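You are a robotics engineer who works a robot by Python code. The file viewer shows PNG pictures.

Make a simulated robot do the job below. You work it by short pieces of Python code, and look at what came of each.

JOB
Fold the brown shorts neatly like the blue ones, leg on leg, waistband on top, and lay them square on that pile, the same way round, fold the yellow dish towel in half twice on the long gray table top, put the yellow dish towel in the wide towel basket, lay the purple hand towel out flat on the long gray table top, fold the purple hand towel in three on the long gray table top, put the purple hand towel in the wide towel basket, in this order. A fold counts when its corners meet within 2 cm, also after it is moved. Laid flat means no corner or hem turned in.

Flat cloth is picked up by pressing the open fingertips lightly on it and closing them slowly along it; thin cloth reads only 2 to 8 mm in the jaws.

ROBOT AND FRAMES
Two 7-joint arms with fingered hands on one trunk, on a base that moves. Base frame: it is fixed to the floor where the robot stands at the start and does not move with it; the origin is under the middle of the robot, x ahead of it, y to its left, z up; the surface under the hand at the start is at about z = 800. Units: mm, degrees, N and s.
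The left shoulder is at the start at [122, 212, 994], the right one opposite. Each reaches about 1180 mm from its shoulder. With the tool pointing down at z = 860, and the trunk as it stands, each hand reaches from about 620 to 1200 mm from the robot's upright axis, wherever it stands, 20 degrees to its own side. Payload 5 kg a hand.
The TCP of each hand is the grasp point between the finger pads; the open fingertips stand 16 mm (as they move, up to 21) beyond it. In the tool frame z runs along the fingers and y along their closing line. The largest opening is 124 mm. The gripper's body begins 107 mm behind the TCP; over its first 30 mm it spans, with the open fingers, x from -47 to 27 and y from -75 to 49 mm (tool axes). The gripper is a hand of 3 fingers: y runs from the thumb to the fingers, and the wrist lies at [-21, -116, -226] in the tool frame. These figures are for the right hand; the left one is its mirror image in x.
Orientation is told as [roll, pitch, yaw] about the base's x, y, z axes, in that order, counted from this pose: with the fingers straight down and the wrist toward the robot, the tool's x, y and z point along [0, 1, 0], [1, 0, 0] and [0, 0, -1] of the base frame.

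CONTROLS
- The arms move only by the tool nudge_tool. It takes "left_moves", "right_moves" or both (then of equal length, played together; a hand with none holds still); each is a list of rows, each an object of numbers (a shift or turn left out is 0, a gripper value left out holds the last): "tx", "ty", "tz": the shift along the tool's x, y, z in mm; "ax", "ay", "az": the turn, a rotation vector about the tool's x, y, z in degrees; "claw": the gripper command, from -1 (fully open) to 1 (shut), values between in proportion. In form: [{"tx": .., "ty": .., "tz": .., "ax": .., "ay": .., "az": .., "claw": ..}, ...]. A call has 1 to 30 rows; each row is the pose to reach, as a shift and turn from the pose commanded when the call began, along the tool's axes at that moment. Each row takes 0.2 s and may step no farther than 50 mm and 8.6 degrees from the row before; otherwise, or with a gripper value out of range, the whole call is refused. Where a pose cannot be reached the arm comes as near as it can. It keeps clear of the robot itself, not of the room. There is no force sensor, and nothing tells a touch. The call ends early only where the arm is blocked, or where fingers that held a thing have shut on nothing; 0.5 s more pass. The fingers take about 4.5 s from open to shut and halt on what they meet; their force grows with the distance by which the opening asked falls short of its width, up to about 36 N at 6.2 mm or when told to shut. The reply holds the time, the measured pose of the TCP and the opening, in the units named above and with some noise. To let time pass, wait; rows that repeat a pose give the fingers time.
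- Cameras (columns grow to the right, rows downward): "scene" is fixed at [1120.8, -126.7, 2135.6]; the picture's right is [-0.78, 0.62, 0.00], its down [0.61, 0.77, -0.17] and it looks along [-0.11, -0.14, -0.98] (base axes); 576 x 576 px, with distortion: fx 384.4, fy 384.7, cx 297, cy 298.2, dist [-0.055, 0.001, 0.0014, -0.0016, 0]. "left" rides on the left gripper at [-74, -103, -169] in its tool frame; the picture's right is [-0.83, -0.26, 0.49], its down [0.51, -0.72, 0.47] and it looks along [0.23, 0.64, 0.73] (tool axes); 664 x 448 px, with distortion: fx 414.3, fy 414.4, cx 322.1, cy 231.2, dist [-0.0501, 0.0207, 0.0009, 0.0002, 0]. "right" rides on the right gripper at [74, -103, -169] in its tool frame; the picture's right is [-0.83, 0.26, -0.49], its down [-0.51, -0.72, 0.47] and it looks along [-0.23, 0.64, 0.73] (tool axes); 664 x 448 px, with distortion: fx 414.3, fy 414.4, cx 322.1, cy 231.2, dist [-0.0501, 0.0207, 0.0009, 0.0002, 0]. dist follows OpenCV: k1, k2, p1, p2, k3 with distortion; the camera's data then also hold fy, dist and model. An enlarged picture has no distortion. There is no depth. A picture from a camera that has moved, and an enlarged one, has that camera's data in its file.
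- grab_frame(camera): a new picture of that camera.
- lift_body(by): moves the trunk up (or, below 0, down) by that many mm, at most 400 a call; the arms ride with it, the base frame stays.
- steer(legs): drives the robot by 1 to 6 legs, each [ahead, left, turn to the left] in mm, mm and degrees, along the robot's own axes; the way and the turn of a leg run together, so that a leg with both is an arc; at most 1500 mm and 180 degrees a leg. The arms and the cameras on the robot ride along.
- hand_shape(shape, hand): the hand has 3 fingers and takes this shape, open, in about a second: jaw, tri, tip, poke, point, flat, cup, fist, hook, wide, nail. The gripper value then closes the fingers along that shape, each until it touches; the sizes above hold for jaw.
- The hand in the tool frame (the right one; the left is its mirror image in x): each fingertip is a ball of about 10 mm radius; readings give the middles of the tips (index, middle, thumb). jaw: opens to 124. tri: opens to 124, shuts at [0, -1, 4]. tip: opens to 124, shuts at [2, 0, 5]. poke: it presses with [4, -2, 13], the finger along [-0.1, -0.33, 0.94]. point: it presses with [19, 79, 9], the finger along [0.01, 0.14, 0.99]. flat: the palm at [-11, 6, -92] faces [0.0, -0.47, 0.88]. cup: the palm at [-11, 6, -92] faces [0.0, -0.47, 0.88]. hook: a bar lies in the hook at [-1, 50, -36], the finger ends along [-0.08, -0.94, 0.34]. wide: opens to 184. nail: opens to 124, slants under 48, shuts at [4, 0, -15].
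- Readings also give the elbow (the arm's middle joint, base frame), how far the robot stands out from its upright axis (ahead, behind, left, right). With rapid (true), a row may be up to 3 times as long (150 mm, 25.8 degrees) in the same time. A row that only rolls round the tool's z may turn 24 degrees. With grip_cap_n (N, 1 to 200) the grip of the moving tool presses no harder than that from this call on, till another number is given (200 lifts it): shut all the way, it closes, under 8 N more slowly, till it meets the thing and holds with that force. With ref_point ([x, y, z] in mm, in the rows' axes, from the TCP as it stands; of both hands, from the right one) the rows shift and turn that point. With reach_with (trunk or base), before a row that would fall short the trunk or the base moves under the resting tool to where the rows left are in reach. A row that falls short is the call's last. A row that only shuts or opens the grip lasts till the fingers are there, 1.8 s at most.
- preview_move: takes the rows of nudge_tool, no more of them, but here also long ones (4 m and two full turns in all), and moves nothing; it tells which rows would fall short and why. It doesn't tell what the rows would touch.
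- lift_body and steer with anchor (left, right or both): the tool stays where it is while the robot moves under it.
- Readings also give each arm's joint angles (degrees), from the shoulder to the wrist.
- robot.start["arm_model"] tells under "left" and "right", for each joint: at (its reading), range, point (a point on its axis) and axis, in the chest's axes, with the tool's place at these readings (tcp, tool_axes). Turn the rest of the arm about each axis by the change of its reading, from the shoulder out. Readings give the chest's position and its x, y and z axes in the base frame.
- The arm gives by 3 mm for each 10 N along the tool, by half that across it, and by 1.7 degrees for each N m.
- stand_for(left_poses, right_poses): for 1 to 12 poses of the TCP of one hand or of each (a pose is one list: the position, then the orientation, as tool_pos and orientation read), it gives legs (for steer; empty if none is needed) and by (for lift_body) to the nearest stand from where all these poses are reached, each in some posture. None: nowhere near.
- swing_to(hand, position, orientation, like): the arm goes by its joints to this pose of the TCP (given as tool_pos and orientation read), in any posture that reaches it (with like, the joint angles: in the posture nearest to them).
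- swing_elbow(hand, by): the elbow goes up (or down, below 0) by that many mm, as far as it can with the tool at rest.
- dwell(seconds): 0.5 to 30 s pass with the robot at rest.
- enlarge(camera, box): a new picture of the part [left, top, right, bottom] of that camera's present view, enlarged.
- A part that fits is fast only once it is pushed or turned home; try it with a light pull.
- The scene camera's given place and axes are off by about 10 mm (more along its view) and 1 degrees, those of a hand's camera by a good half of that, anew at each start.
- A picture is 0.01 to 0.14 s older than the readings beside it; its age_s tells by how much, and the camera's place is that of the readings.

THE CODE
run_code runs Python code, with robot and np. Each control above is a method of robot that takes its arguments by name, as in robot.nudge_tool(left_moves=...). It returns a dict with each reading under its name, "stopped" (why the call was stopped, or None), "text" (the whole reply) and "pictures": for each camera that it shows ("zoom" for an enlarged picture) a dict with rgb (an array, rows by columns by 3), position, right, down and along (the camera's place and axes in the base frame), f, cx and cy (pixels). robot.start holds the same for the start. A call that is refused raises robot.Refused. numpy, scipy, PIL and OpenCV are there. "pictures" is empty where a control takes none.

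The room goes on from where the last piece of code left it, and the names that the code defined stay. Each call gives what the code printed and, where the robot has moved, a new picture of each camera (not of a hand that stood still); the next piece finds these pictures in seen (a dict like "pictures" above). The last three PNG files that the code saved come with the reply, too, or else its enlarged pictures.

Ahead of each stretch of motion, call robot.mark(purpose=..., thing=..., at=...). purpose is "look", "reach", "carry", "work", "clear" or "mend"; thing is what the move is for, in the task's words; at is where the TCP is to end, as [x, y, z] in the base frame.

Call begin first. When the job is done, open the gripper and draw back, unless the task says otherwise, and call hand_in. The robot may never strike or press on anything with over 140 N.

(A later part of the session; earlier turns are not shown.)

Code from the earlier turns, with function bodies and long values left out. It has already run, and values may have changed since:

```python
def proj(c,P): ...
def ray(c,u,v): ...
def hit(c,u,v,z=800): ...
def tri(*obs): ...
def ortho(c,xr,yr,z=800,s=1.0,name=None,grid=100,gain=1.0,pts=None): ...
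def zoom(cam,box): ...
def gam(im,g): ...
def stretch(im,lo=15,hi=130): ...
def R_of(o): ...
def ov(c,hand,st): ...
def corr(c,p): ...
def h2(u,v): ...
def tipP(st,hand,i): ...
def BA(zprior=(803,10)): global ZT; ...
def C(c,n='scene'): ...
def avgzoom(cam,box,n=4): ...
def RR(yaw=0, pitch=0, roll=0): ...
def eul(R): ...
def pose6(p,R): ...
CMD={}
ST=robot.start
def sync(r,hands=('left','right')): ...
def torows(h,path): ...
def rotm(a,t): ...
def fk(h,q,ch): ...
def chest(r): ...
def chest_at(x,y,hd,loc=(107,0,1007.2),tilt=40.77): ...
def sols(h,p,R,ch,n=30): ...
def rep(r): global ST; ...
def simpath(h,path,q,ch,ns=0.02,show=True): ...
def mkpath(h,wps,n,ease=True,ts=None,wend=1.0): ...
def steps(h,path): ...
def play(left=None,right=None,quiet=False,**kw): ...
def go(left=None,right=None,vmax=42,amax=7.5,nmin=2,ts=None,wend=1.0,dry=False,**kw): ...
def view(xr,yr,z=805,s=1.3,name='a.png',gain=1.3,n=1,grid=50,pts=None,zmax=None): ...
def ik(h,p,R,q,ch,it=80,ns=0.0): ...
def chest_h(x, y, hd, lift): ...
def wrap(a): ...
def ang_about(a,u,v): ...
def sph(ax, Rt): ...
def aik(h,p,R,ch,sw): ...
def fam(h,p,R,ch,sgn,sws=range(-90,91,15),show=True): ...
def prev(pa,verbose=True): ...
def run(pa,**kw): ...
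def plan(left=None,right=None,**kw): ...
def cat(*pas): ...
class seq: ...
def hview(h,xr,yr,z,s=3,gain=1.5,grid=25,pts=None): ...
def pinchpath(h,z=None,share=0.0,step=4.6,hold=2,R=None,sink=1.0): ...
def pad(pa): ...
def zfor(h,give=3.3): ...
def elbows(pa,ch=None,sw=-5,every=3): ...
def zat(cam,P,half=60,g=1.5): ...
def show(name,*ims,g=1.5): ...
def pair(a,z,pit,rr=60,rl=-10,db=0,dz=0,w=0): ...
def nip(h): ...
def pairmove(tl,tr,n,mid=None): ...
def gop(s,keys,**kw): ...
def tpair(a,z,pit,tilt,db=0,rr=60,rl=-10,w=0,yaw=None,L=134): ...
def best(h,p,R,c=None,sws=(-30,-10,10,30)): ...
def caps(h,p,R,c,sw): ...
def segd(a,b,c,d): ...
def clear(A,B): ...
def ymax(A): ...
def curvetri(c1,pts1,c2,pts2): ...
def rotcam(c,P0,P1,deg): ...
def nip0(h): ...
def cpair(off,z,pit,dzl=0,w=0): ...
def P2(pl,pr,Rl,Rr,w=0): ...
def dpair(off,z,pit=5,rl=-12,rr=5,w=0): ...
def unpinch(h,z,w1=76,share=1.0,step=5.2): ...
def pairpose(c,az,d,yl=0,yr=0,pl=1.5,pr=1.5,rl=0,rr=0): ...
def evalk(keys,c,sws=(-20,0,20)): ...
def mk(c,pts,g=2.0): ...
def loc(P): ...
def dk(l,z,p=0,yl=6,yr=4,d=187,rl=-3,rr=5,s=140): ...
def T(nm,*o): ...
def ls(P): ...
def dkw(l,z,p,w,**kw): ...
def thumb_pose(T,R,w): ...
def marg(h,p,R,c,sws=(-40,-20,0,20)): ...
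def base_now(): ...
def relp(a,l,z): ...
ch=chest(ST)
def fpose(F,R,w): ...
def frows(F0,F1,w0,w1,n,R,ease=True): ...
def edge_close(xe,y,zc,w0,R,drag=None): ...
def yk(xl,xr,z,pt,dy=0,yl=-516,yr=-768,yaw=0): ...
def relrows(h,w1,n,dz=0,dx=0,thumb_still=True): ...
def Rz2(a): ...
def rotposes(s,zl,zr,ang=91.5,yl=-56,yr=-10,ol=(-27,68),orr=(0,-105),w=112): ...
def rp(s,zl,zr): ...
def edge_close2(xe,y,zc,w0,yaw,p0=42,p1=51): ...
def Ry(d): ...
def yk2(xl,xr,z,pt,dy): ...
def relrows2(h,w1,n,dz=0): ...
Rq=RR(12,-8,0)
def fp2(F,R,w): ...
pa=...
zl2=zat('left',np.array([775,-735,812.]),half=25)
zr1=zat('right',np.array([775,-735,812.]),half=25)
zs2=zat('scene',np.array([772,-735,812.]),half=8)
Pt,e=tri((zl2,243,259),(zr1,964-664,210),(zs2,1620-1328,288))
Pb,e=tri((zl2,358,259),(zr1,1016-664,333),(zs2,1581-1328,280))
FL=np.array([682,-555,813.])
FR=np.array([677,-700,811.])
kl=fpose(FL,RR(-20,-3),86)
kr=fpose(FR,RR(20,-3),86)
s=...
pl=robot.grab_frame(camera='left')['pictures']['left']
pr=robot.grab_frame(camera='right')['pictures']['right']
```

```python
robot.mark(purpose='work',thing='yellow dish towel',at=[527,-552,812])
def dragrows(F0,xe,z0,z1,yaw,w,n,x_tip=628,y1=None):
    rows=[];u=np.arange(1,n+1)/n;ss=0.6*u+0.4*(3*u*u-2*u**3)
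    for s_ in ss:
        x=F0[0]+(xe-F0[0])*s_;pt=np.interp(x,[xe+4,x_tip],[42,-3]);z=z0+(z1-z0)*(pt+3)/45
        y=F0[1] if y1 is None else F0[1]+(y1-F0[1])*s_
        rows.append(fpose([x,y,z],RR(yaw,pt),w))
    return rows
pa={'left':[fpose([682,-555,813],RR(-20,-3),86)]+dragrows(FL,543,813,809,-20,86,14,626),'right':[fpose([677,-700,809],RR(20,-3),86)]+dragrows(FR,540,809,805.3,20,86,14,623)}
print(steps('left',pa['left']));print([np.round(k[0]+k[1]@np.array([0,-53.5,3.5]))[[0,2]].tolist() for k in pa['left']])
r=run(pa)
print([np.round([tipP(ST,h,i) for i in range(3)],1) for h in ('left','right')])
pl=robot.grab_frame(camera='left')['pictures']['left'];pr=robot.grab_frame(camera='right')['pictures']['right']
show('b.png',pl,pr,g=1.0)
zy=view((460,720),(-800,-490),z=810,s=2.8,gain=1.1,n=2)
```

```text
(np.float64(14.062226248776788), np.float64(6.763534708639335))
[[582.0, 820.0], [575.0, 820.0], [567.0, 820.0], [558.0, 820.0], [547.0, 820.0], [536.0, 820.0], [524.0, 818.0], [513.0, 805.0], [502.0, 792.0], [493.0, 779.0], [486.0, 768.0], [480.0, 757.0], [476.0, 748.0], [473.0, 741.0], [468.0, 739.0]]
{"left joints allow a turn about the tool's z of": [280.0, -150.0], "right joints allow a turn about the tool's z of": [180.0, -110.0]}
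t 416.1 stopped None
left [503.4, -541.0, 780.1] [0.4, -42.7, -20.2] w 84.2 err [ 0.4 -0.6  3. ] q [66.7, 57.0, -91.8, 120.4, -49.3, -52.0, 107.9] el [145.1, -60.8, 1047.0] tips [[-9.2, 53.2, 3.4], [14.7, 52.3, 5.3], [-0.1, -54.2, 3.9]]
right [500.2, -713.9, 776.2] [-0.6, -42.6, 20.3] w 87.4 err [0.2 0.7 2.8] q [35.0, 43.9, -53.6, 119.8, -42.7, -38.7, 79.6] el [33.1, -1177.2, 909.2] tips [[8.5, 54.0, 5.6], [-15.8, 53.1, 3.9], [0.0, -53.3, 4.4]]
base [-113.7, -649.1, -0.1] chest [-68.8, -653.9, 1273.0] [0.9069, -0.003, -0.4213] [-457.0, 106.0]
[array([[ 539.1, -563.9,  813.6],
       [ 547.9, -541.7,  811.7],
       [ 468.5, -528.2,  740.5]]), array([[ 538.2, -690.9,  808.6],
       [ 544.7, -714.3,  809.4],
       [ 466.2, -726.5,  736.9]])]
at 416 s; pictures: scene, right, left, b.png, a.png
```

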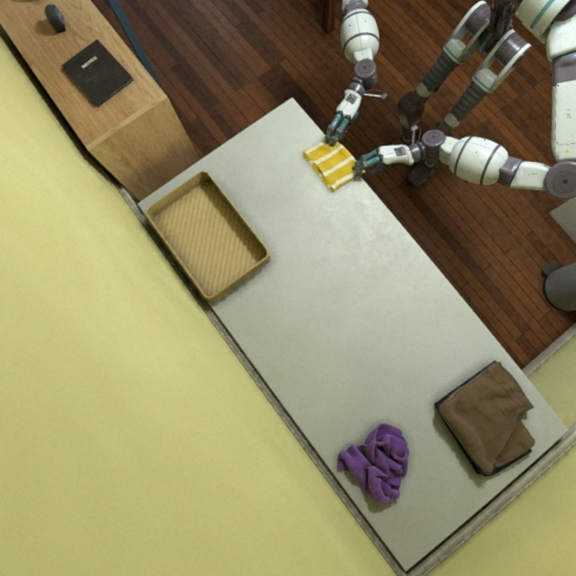

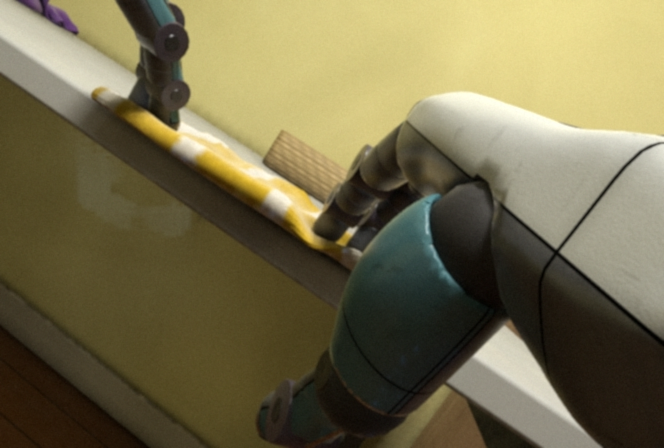

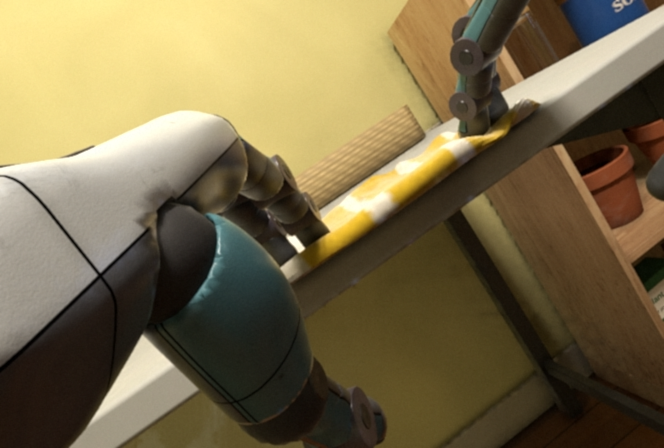

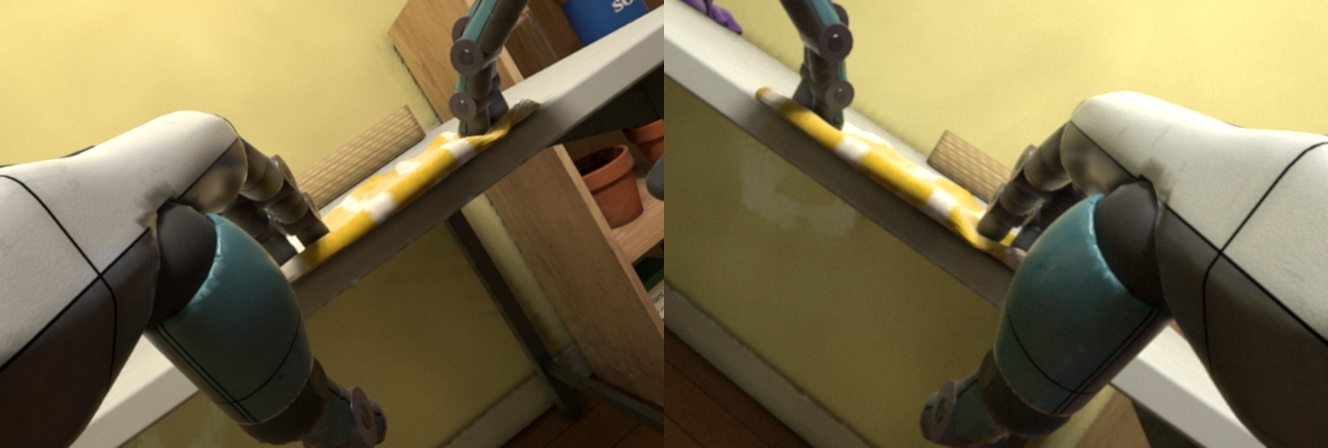

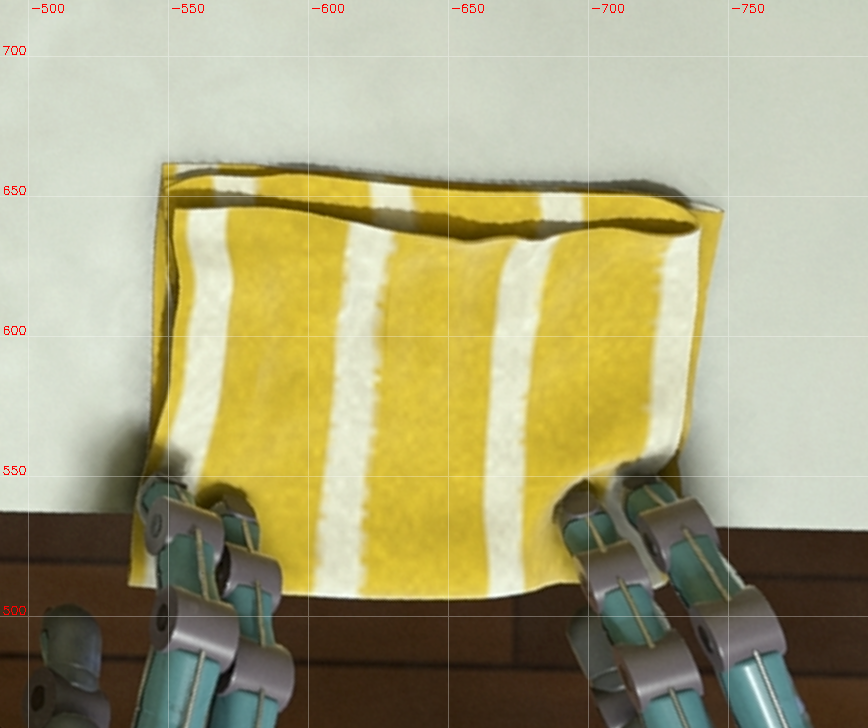

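```python
pa={'left':edge_close2(539,-555,818,86,-20),'right':edge_close2(536,-700,814.5,86,20)}
r=run(pa)
print([np.round([tipP(ST,h,i) for i in range(3)],1) for h in ('left','right')])
pl=robot.grab_frame(camera='left')['pictures']['left'];pr=robot.grab_frame(camera='right')['pictures']['right']
show('b.png',pl,pr,g=1.2)
zy=view((460,720),(-800,-490),z=810,s=2.8,gain=1.1,n=2)
Rl0,Rr0=CMD['left'][1],CMD['right'][1];nl0,nr0=nip('left'),nip('right');print(nl0,nr0)
def yk3(x,z,pt,dy,dx=0): return P2([x+dx,nl0[1]+dy,z],[x-3-dx,nr0[1]+dy,z-3],Ry(51-pt)@Rl0,Ry(51-pt)@Rr0)
for bx in (60,120,180):
    print(bx,evalk([yk3(bx+114+800,1020,28,-60),yk3(1205,950,25,-60),yk3(1150,890,22,-60),yk3(1085,830,15,-60)],chest_h(bx,-690,0,270)))
```

```text
{"left joints allow a turn about the tool's z of": [110.0, -190.0], "right joints allow a turn about the tool's z of": [200.0, -120.0]}
t 420.5 stopped None
left [529.7, -552.3, 814.6] [0.4, -51.4, -20.3] w 0.0 err [ 0.1 -0.7  1.4] q [66.0, 55.3, -89.7, 118.4, -58.6, -53.5, 113.3] el [151.0, -69.9, 1038.0] tips [[-9.3, 8.2, 6.9], [17.8, 4.6, 4.0], [0.3, -10.1, 3.5]]
right [527.4, -702.9, 810.4] [-0.1, -51.0, 20.1] w 0.0 err [0.8 0.5 0.7] q [33.3, 40.2, -49.3, 117.6, -54.2, -34.2, 86.5] el [27.0, -1154.2, 889.9] tips [[9.8, 7.2, 5.6], [-15.0, 6.9, 5.9], [-0.1, -12.7, 3.4]]
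base [-113.6, -649.1, -0.1] chest [-68.5, -654.1, 1274.0] [0.9074, -0.003, -0.4202] [-457.0, 106.0]
[array([[ 536.4, -564.6,  816.7],
       [ 541.4, -537.6,  815.8],
       [ 526.5, -550.8,  804.5]]), array([[ 532.4, -690.6,  812.5],
       [ 540.9, -713.9,  812.1],
       [ 522.4, -704.8,  798.4]])]
[ 531.77 -552.37  811.36] [ 528.77 -702.63  807.86]
60 [(47, 47, 81, -105, -175), (24, 26, 81, -352, -422), (42, 42, 81, -279, -349), (48, 47, 81, -238, -308)]
120 [(47, 47, 81, -105, -175), (46, 46, 81, -247, -317), (51, 51, 81, -210, -280), (55, 55, 81, -183, -253)]
180 [(47, 47, 81, -105, -175), (54, 54, 81, -188, -258), (56, 56, 81, -163, -233), (55, 58, 81, -142, -212)]
at 421 s; pictures: scene, right, left, b.png, a.png
```

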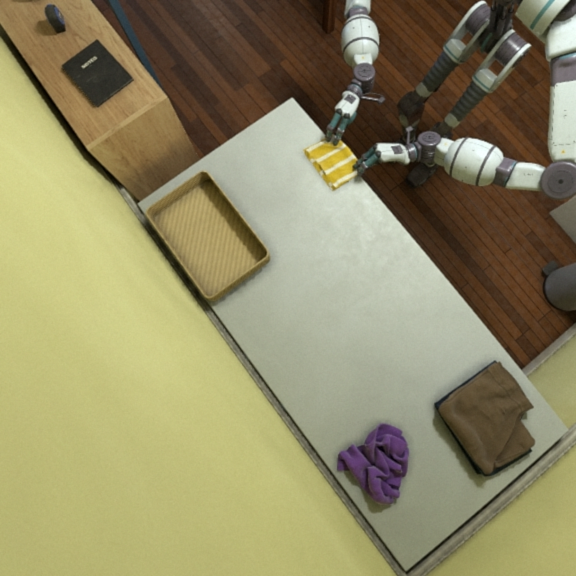

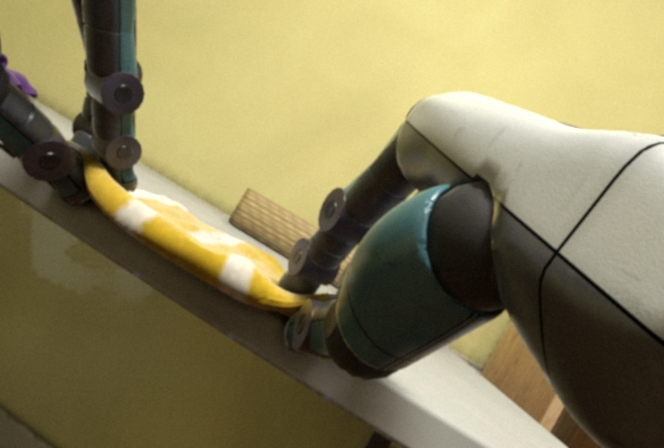

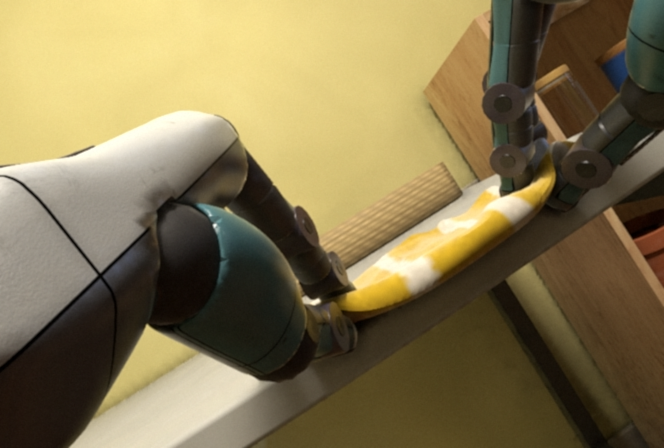

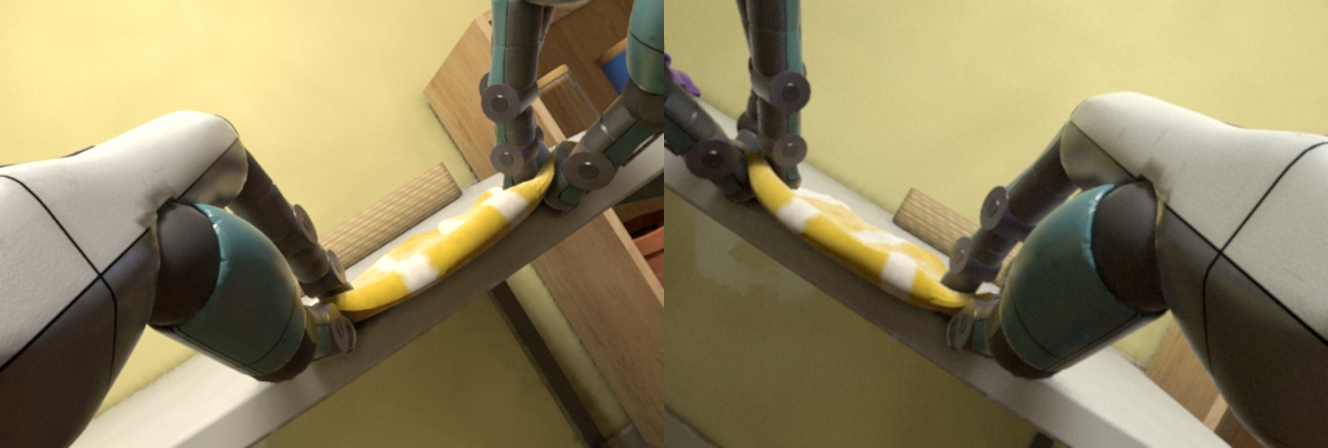

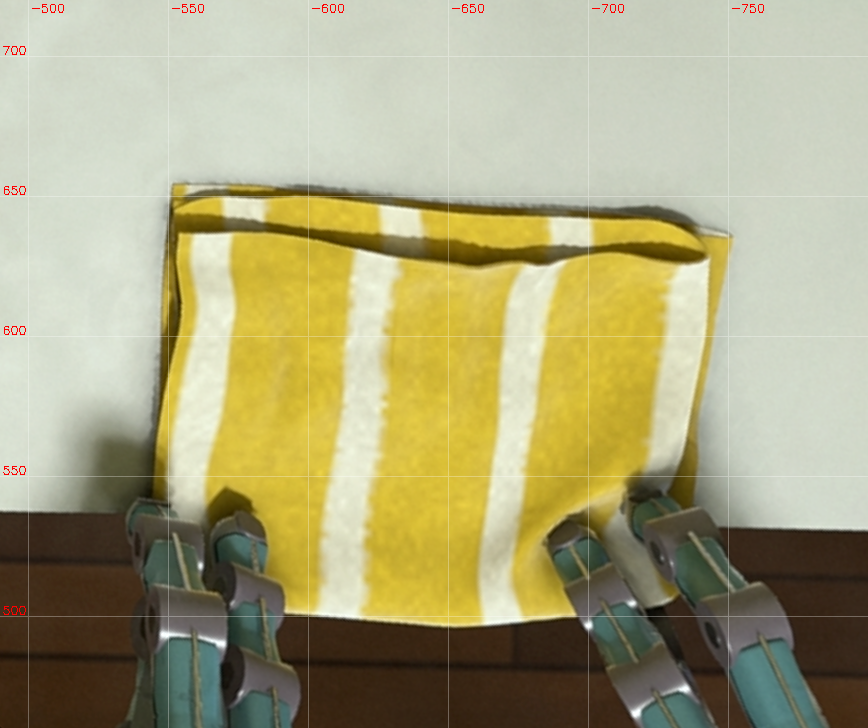

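```python
robot.mark(purpose='carry',thing='yellow dish towel',at=[1095,-612,835])
ks=[yk3(560,860,47,0),yk3(650,965,38,-5),yk3(800,1012,31,-12),yk3(935,1018,28,-18)]
r=run(gop(seq(),ks,vmax=40).done())
r=robot.steer(legs=[[240,-36,0]]);rep(r);sync(r)
for h in CMD: CMD[h]=(CMD[h][0],CMD[h][1],0)
ch=chest(ST);print(nip('left'),nip('right'))
pl=robot.grab_frame(camera='left')['pictures']['left'];pr=robot.grab_frame(camera='right')['pictures']['right']
show('b.png',pl,pr,g=1.1)
show('a.png',zat('scene',np.array([1180,-690,900.]),half=60),g=1.2)
```

```text
{"left joints allow a turn about the tool's z of": [70.0, -130.0], "right joints allow a turn about the tool's z of": [130.0, -10.0]}
t 425.1 stopped None
left [933.5, -570.9, 1021.4] [-8.7, -29.3, -14.5] w 0.0 err [-0.2 -1.3  0.8] q [115.8, 30.2, -106.2, 68.3, 40.4, -17.0, 69.5] el [383.0, -233.0, 1261.0] tips [[-10.3, 7.9, 6.1], [14.3, 3.0, 4.4], [-0.8, -9.7, 4.1]]
right [931.2, -720.5, 1016.5] [8.7, -29.2, 14.4] w 0.0 err [ 0.5  0.9 -1.1] q [94.8, 27.4, -67.3, 68.1, 43.4, -31.4, 35.7] el [366.9, -1058.0, 1126.8] tips [[10.6, 5.6, 5.2], [-9.0, 8.4, 7.5], [0.0, -12.6, 4.1]]
base [-113.7, -649.1, -0.1] chest [-67.6, -654.0, 1273.3] [0.9068, -0.003, -0.4216] [-457.0, 106.0]
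t 427.7 stopped None
left [1171.1, -599.8, 1021.6] [-8.6, -29.4, -14.1] w 0.0 err [237.4 -30.2   1. ] q [115.6, 30.3, -105.9, 68.4, 40.1, -17.2, 69.6] el [618.9, -264.9, 1261.0] tips [[-10.3, 7.9, 6.1], [14.3, 3.0, 4.4], [-0.9, -11.3, 4.2]]
right [1169.9, -750.2, 1017.2] [8.6, -29.0, 14.8] w 0.0 err [239.2 -28.8  -0.4] q [94.9, 27.5, -67.3, 68.2, 43.5, -31.7, 35.8] el [608.0, -1091.1, 1127.1] tips [[9.1, 7.1, 4.9], [-15.9, 8.4, 6.4], [-2.2, -11.7, 3.9]]
base [120.8, -692.0, 0.2] chest [170.7, -690.0, 1273.6] [0.907, 0.0028, -0.421] [-457.0, 106.0]
[1172.4  -600.59 1019.02] [1171.18 -749.4  1014.61]
at 429 s; pictures: scene, right, left, b.png, a.png
```

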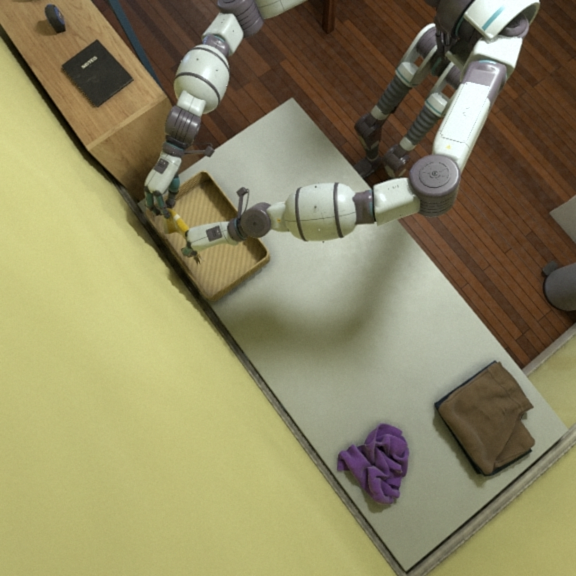

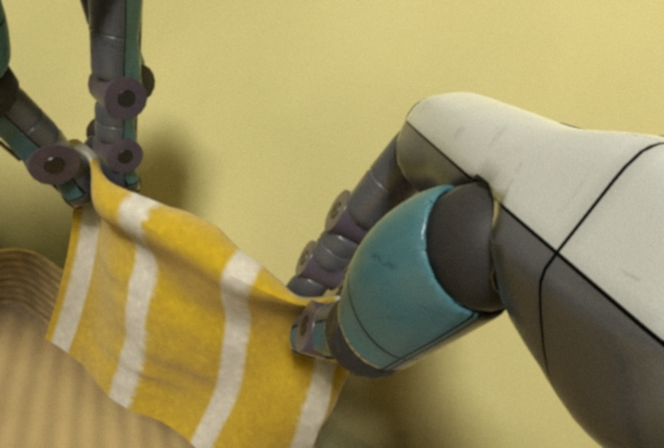

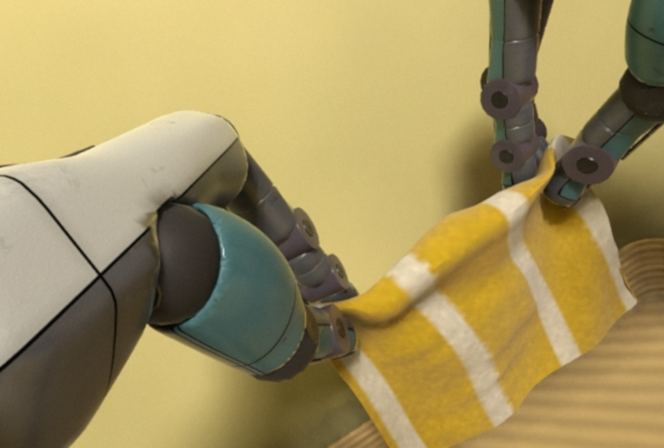

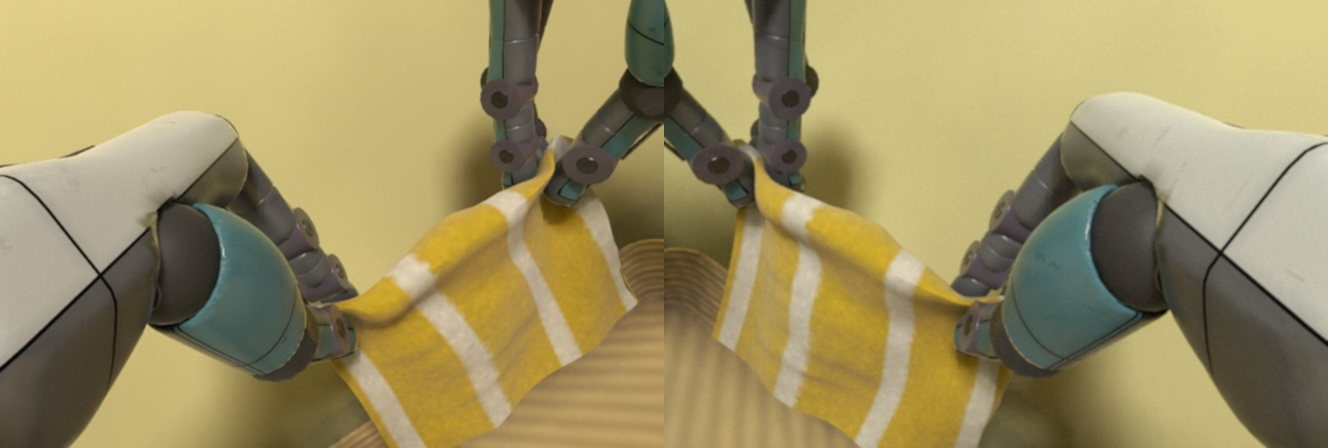

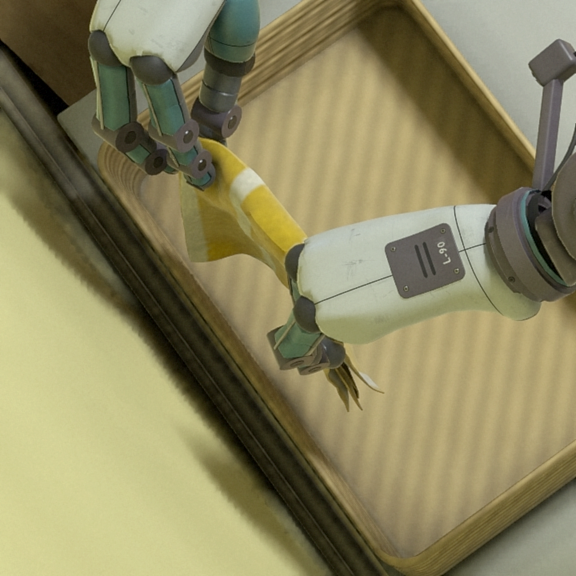

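```python
zs=zat('scene',np.array([1180,-690,900.]),half=60)
cl=C(pl,'left');cr=C(pr,'right')
for nm,o in [('L bot',[(cr,48,338),(zs,383,393)]),('R',[(cl,637,303),(zs,188,260)])]:
    P,e=tri(*o);print(nm,P.round(1),e)
for a in [(347,410),(360,410)]: print(hit(zs,*a,900).round())
print(hit(zs,385,557,812).round(),hit(zs,400,570,867).round())
```

```text
L bot [1173.  -599.   880.1] [0.4, 0.4]
R [1223.9 -813.6  834.4] [20.7, 20.7]
[1200. -598.  900.]
[1192. -592.  900.]
[1248. -522.  812.] [1240. -492.  867.]
at 429 s; pictures: 707_zoom.png
```

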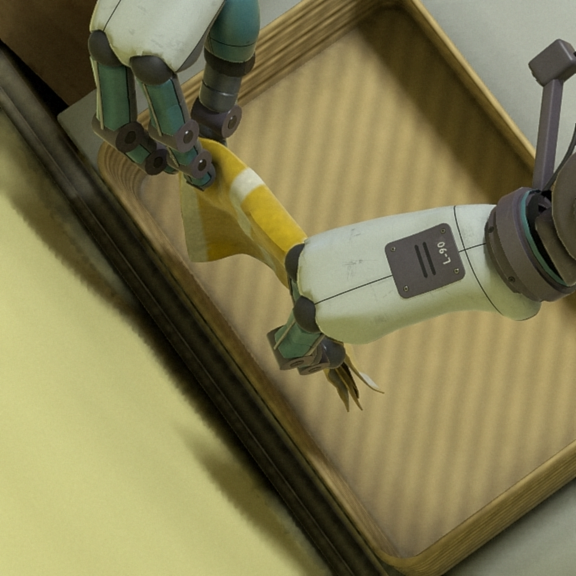

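```python
Rl0,Rr0=CMD['left'][1],CMD['right'][1];nl0,nr0=nip('left'),nip('right')
def yk4(x,z,pt,dy=0): return P2([x+0.6,nl0[1]+dy,z],[x-0.6,nr0[1]+dy,z-3.5],Ry(28-pt)@Rl0,Ry(28-pt)@Rr0)
ks=[yk4(1178,985,26),yk4(1203,956,25),yk4(1185,939,24),yk4(1150,915,21),yk4(1115,878,16),yk4(1090,845,11)]
print(evalk(ks,ch))
r=run(gop(seq(),ks,vmax=16).done())
pl=robot.grab_frame(camera='left')['pictures']['left'];pr=robot.grab_frame(camera='right')['pictures']['right']
show('b.png',pl,pr,g=1.1)
zy=view((940,1290),(-930,-470),z=815,s=2,gain=1.3,n=2)
```

```text
[(52, 50, 80, -202, -272), (48, 46, 80, -235, -305), (49, 48, 80, -222, -292), (52, 51, 80, -199, -269), (54, 52, 80, -186, -256), (54, 53, 80, -183, -253)]
{"left joints allow a turn about the tool's z of": [70.0, -120.0], "right joints allow a turn about the tool's z of": [120.0, -10.0]}
t 433.4 stopped None
left [1090.1, -599.9, 846.7] [-12.8, -12.9, -12.4] w 0.0 err [-0.  -0.1 -1.2] q [112.8, 28.8, -117.9, 70.0, 55.6, -15.9, 66.8] el [622.0, -274.1, 1232.0] tips [[-10.3, 7.9, 6.1], [14.3, 3.0, 4.4], [-0.9, -11.3, 4.2]]
right [1089.2, -750.9, 844.6] [13.1, -12.6, 13.5] w 0.0 err [ 0.3 -0.7  0.2] q [87.5, 28.7, -71.1, 69.4, 51.7, -36.3, 34.9] el [583.0, -1100.9, 1073.8] tips [[7.7, 6.8, 5.6], [-17.2, 6.5, 6.2], [-2.2, -11.7, 3.9]]
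base [120.9, -692.0, 0.2] chest [171.2, -690.3, 1273.4] [0.9068, 0.003, -0.4215] [-457.0, 106.0]
at 433 s; pictures: scene, right, left, b.png, a.png
```

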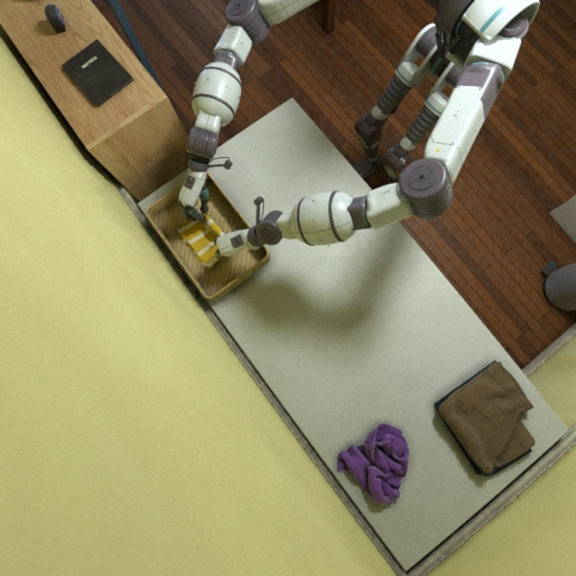

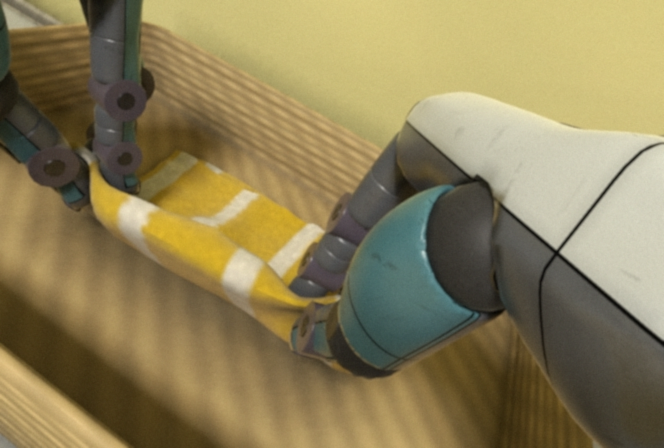

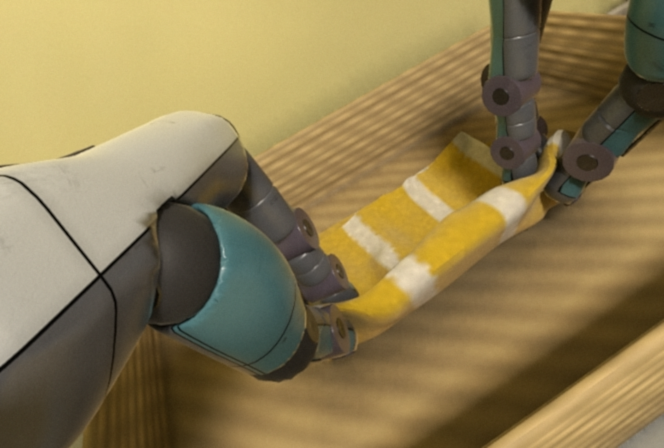

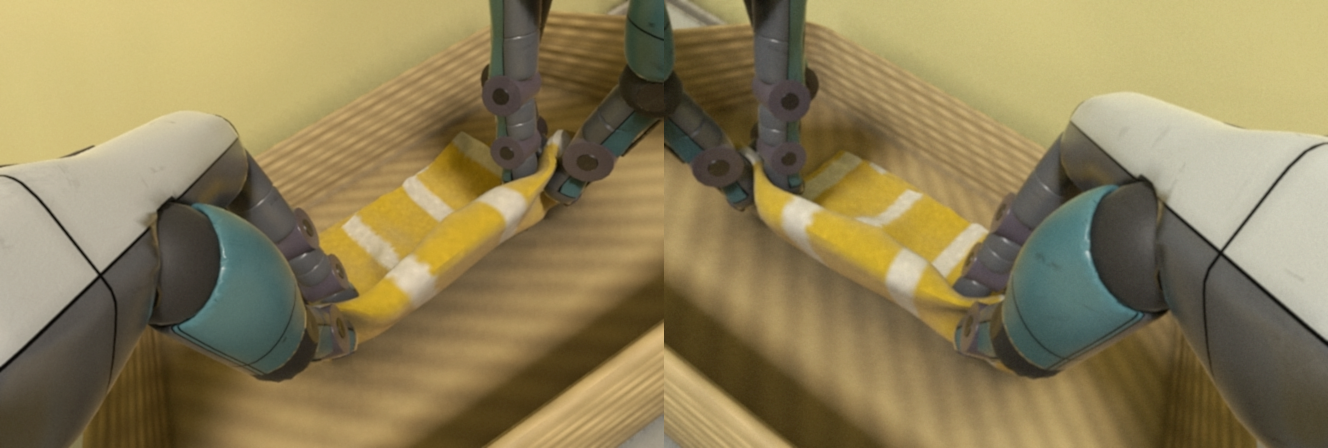

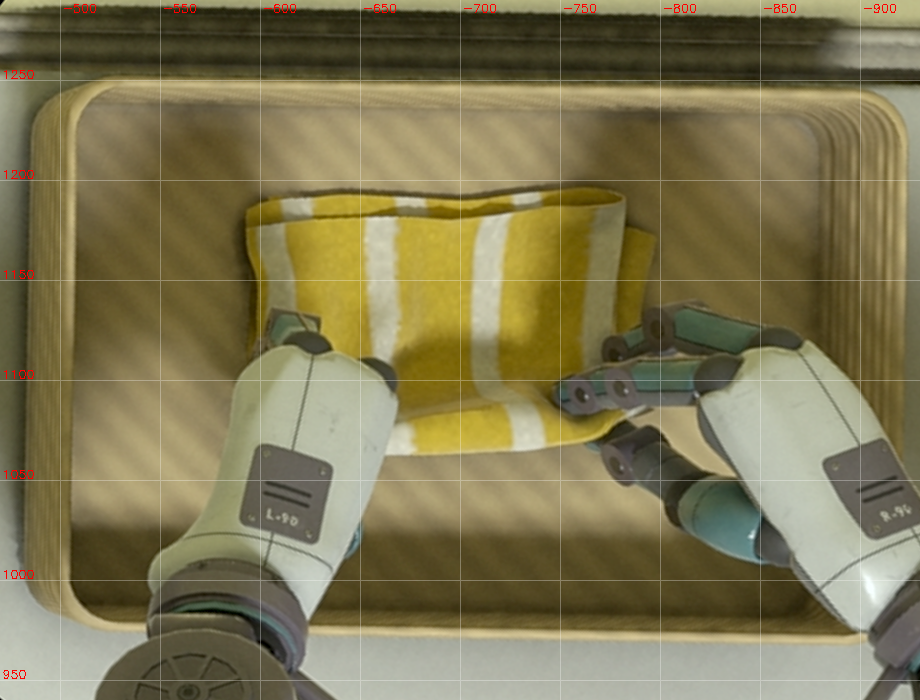

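```python
ks=[yk4(1080,835,11),yk4(1072,829,11)]
r=run(gop(seq(),ks,vmax=7).done())
pl=robot.grab_frame(camera='left')['pictures']['left'];pr=robot.grab_frame(camera='right')['pictures']['right']
show('b.png',pl,pr,g=1.2)
zy=view((960,1260),(-880,-530),z=815,s=2.6,gain=1.4,n=2)
```

```text
{"left joints allow a turn about the tool's z of": [20.0, -130.0], "right joints allow a turn about the tool's z of": [130.0, -10.0]}
t 434.9 stopped None
left [1072.6, -599.5, 832.0] [-12.8, -12.9, -12.4] w 0.0 err [0.5 0.3 0.1] q [109.8, 30.9, -114.0, 72.9, 49.0, -18.2, 69.7] el [611.9, -258.8, 1212.0] tips [[-10.3, 7.9, 6.1], [14.3, 3.0, 4.4], [-0.9, -11.3, 4.2]]
right [1070.7, -750.2, 830.0] [13.1, -12.8, 13.5] w 0.0 err [-0.2  0.   1.6] q [85.3, 30.0, -70.6, 72.5, 48.3, -36.3, 37.7] el [571.0, -1109.9, 1062.0] tips [[6.6, 7.7, 6.3], [-16.3, 6.7, 5.6], [-2.2, -11.7, 3.9]]
base [120.9, -692.0, 0.2] chest [170.8, -690.0, 1273.5] [0.9069, 0.0028, -0.4212] [-457.0, 106.0]
at 435 s; pictures: scene, right, left, b.png, a.png
```

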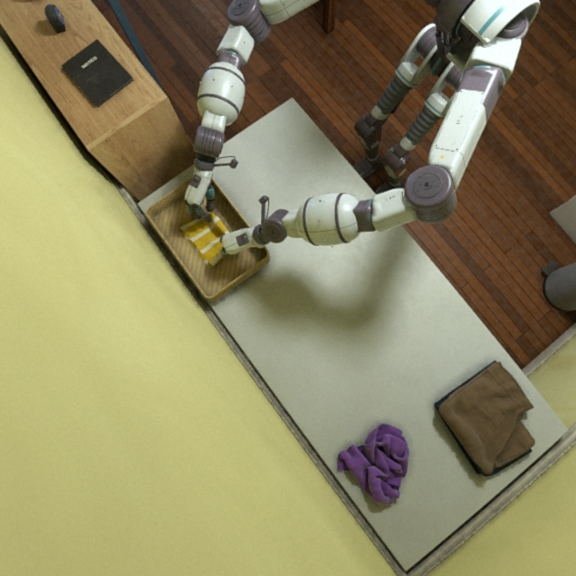

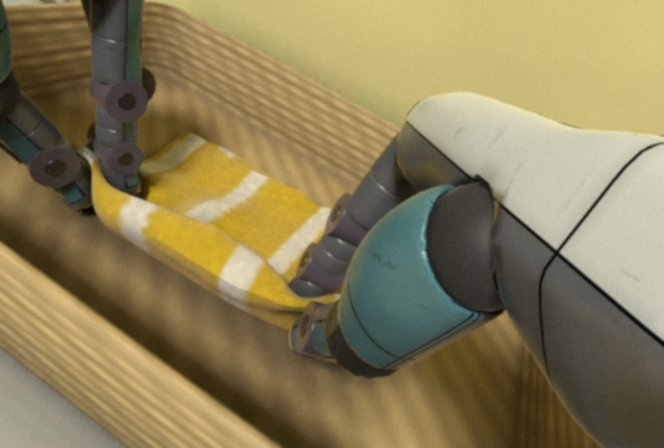

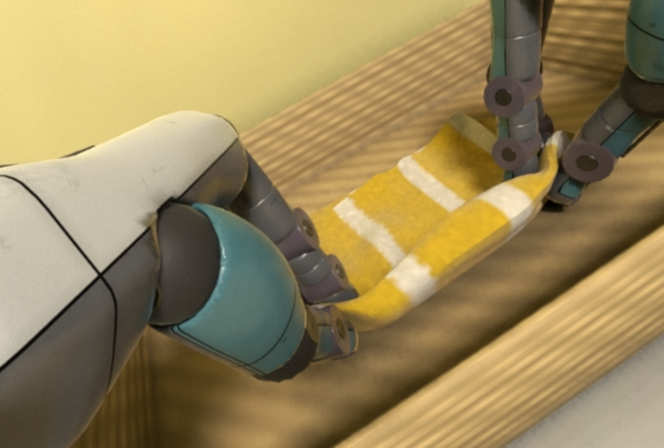

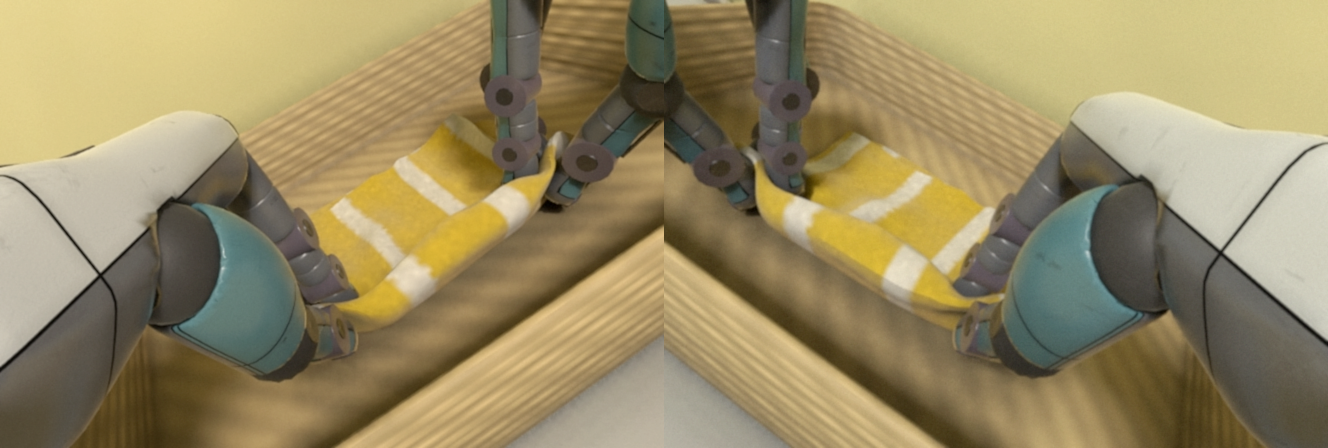

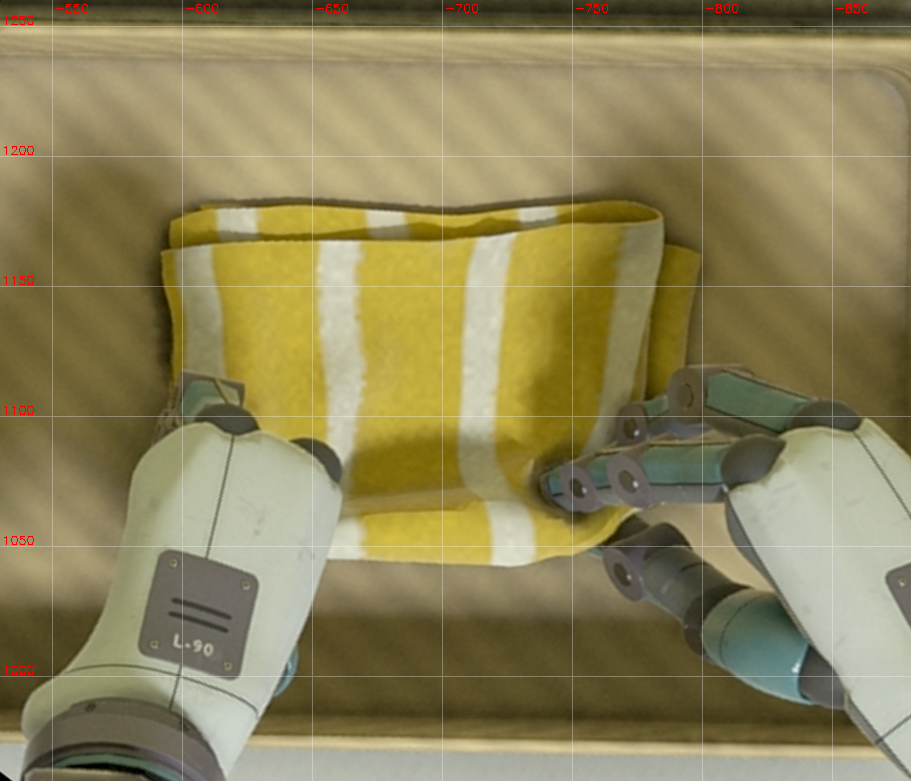

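```python
robot.mark(purpose='clear',thing='yellow dish towel',at=[1030,-590,960])
def relrows3(h,w1,n,dz=0):
    p,R,_=CMD[h];out=[]
    for i in range(1,n+1):
        w=w1*i/n;y=R[:,1].copy();y[2]=0
        out.append((p-y*w/2+np.array([0,0,max(0,R[2,1])*w/2+dz*i/n]),R,w))
    return out
s=seq().add({h:relrows3(h,42,8,5) for h in ('left','right')})
r=run(s.done())
pl=robot.grab_frame(camera='left')['pictures']['left'];pr=robot.grab_frame(camera='right')['pictures']['right']
show('b.png',pl,pr,g=1.2)
zy=view((960,1260),(-880,-530),z=815,s=2.6,gain=1.4,n=2)
```

```text
{"left joints allow a turn about the tool's z of": [100.0, -150.0], "right joints allow a turn about the tool's z of": [140.0, -20.0]}
t 437.4 stopped None
left [1052.8, -595.3, 841.4] [-12.8, -12.9, -12.4] w 37.6 err [ 0.7  0.  -0.1] q [109.6, 34.0, -111.8, 77.9, 45.7, -21.0, 71.2] el [599.9, -237.0, 1211.8] tips [[-8.2, 29.9, 5.9], [16.4, 29.9, 4.8], [-0.1, -31.1, 2.9]]
right [1051.3, -755.3, 837.6] [13.1, -12.6, 13.5] w 36.8 err [ 0.3 -0.4 -0.3] q [85.0, 32.6, -70.8, 77.4, 46.6, -37.8, 40.7] el [561.8, -1129.0, 1064.1] tips [[7.5, 29.2, 5.6], [-15.2, 29.2, 5.3], [0.2, -30.3, 3.3]]
base [120.9, -692.0, 0.2] chest [171.3, -689.9, 1273.0] [0.9066, 0.0029, -0.4221] [-457.0, 106.0]
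at 438 s; pictures: scene, right, left, b.png, a.png
```

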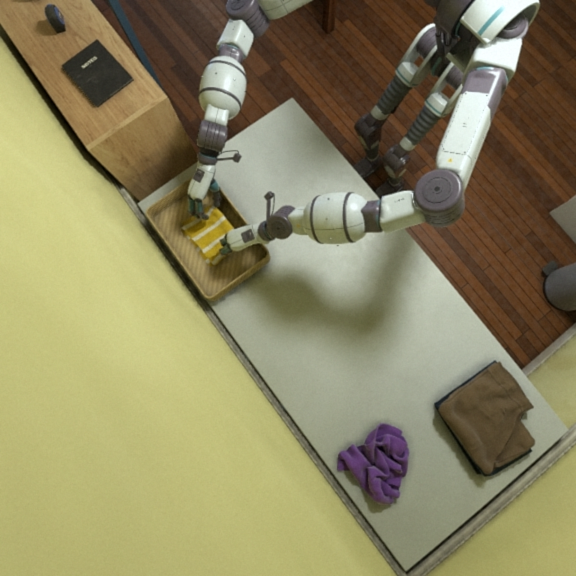

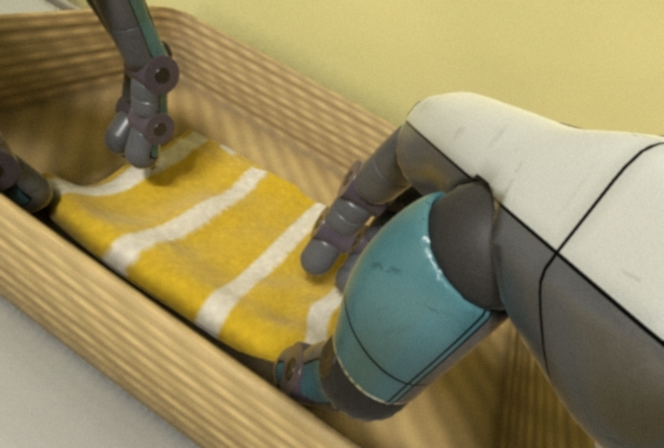

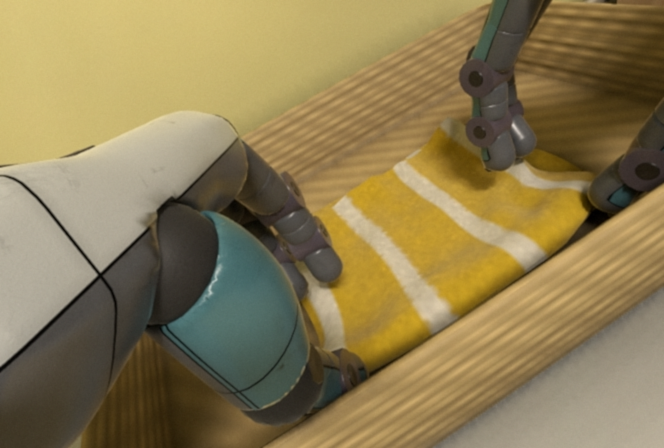

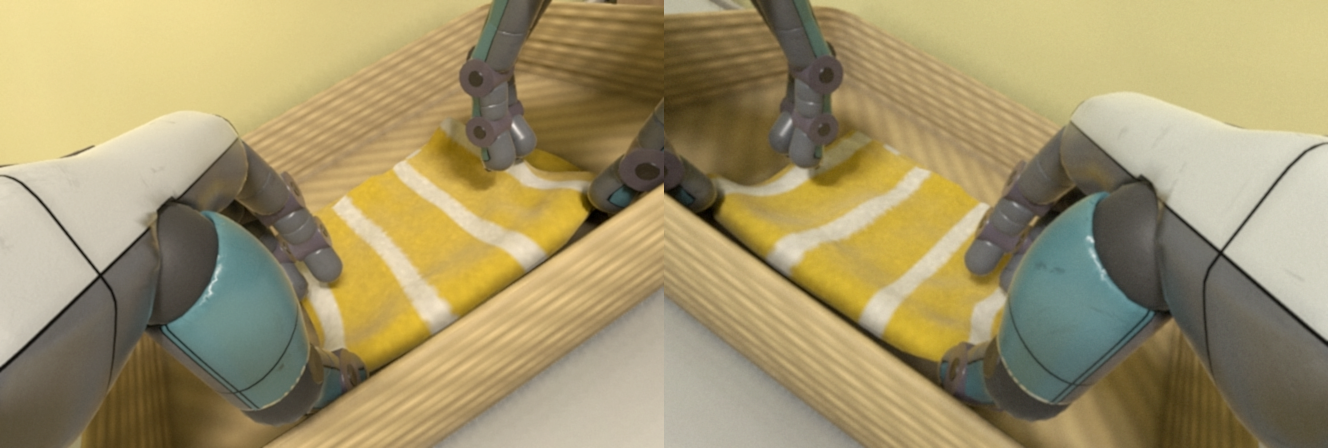

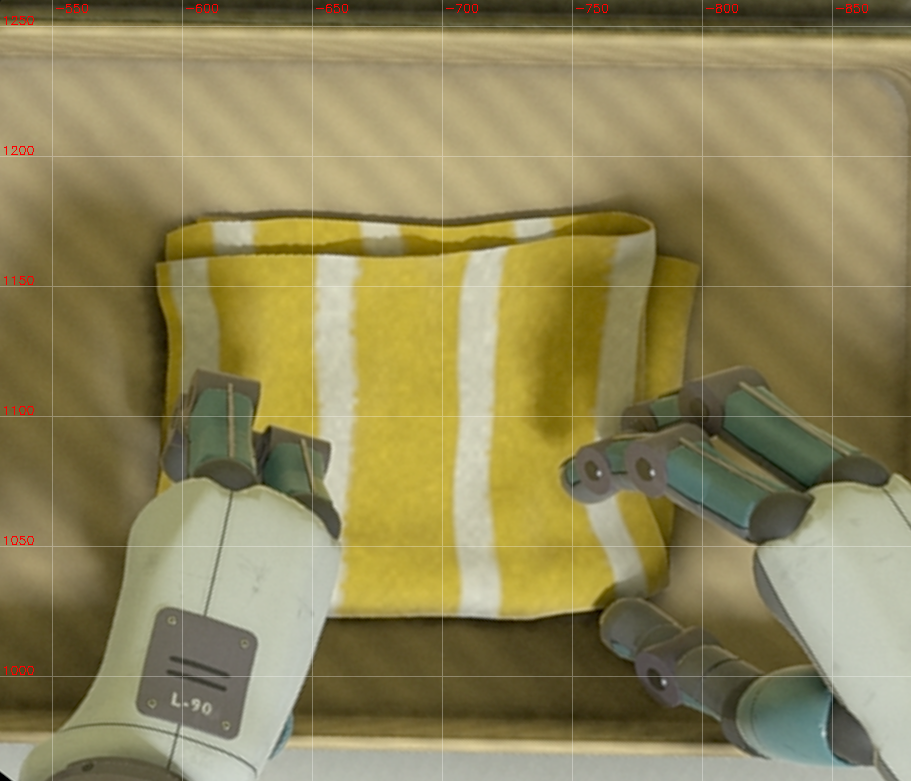

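```python
pl_,pr_=CMD['left'][0],CMD['right'][0]
pa=plan(left=[(pl_+[-4,2,25],CMD['left'][1],42),(pl_+[-8,25,85],RR(-12,12,-8),46),(np.array([1030,-520,945.]),RR(-12,10,-4),50)],right=[(pr_+[-4,-2,25],CMD['right'][1],42),(pr_+[-8,-25,85],RR(12,12,8),46),(np.array([1030,-850,945.]),RR(12,10,4),50)],vmax=26)
r=run(pa)
zy=view((980,1240),(-850,-550),z=815,s=3,gain=1.4,n=4)
zl1=zat('left',np.array([1165,-598,815.]),half=35);zl2=zat('left',np.array([1165,-785,815.]),half=35)
zr1=zat('right',np.array([1165,-598,815.]),half=35);zr2=zat('right',np.array([1165,-785,815.]),half=35)
zs1=zat('scene',np.array([1165,-598,815.]),half=9);zs2=zat('scene',np.array([1165,-785,815.]),half=9)
show('b.png',zl1,zr1,zs1,g=1.4);show('c.png',zl2,zr2,zs2,g=1.4)
```

```text
{"left joints allow a turn about the tool's z of": [10.0, -160.0], "right joints allow a turn about the tool's z of": [160.0, -140.0]}
t 439.7 stopped None
left [1030.2, -519.9, 943.9] [-4.2, -9.7, -12.0] w 48.5 err [ 0.2  0.1 -1.1] q [123.9, 40.4, -118.7, 88.1, 56.9, -30.8, 62.4] el [570.0, -190.9, 1308.0] tips [[-8.8, 34.0, 5.8], [15.6, 33.5, 4.7], [0.0, -34.5, 4.6]]
right [1029.9, -850.5, 944.8] [4.2, -10.2, 11.9] w 49.3 err [-0.1 -0.5 -0.2] q [91.8, 42.2, -70.1, 88.8, 48.0, -52.0, 40.5] el [543.0, -1197.0, 1128.0] tips [[8.5, 34.1, 4.8], [-15.6, 34.0, 4.7], [-0.1, -35.5, 3.0]]
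base [120.9, -692.0, 0.2] chest [171.2, -690.1, 1273.5] [0.9069, 0.0029, -0.4213] [-457.0, 106.0]
at 440 s; pictures: scene, right, left, a.png, b.png, c.png
```

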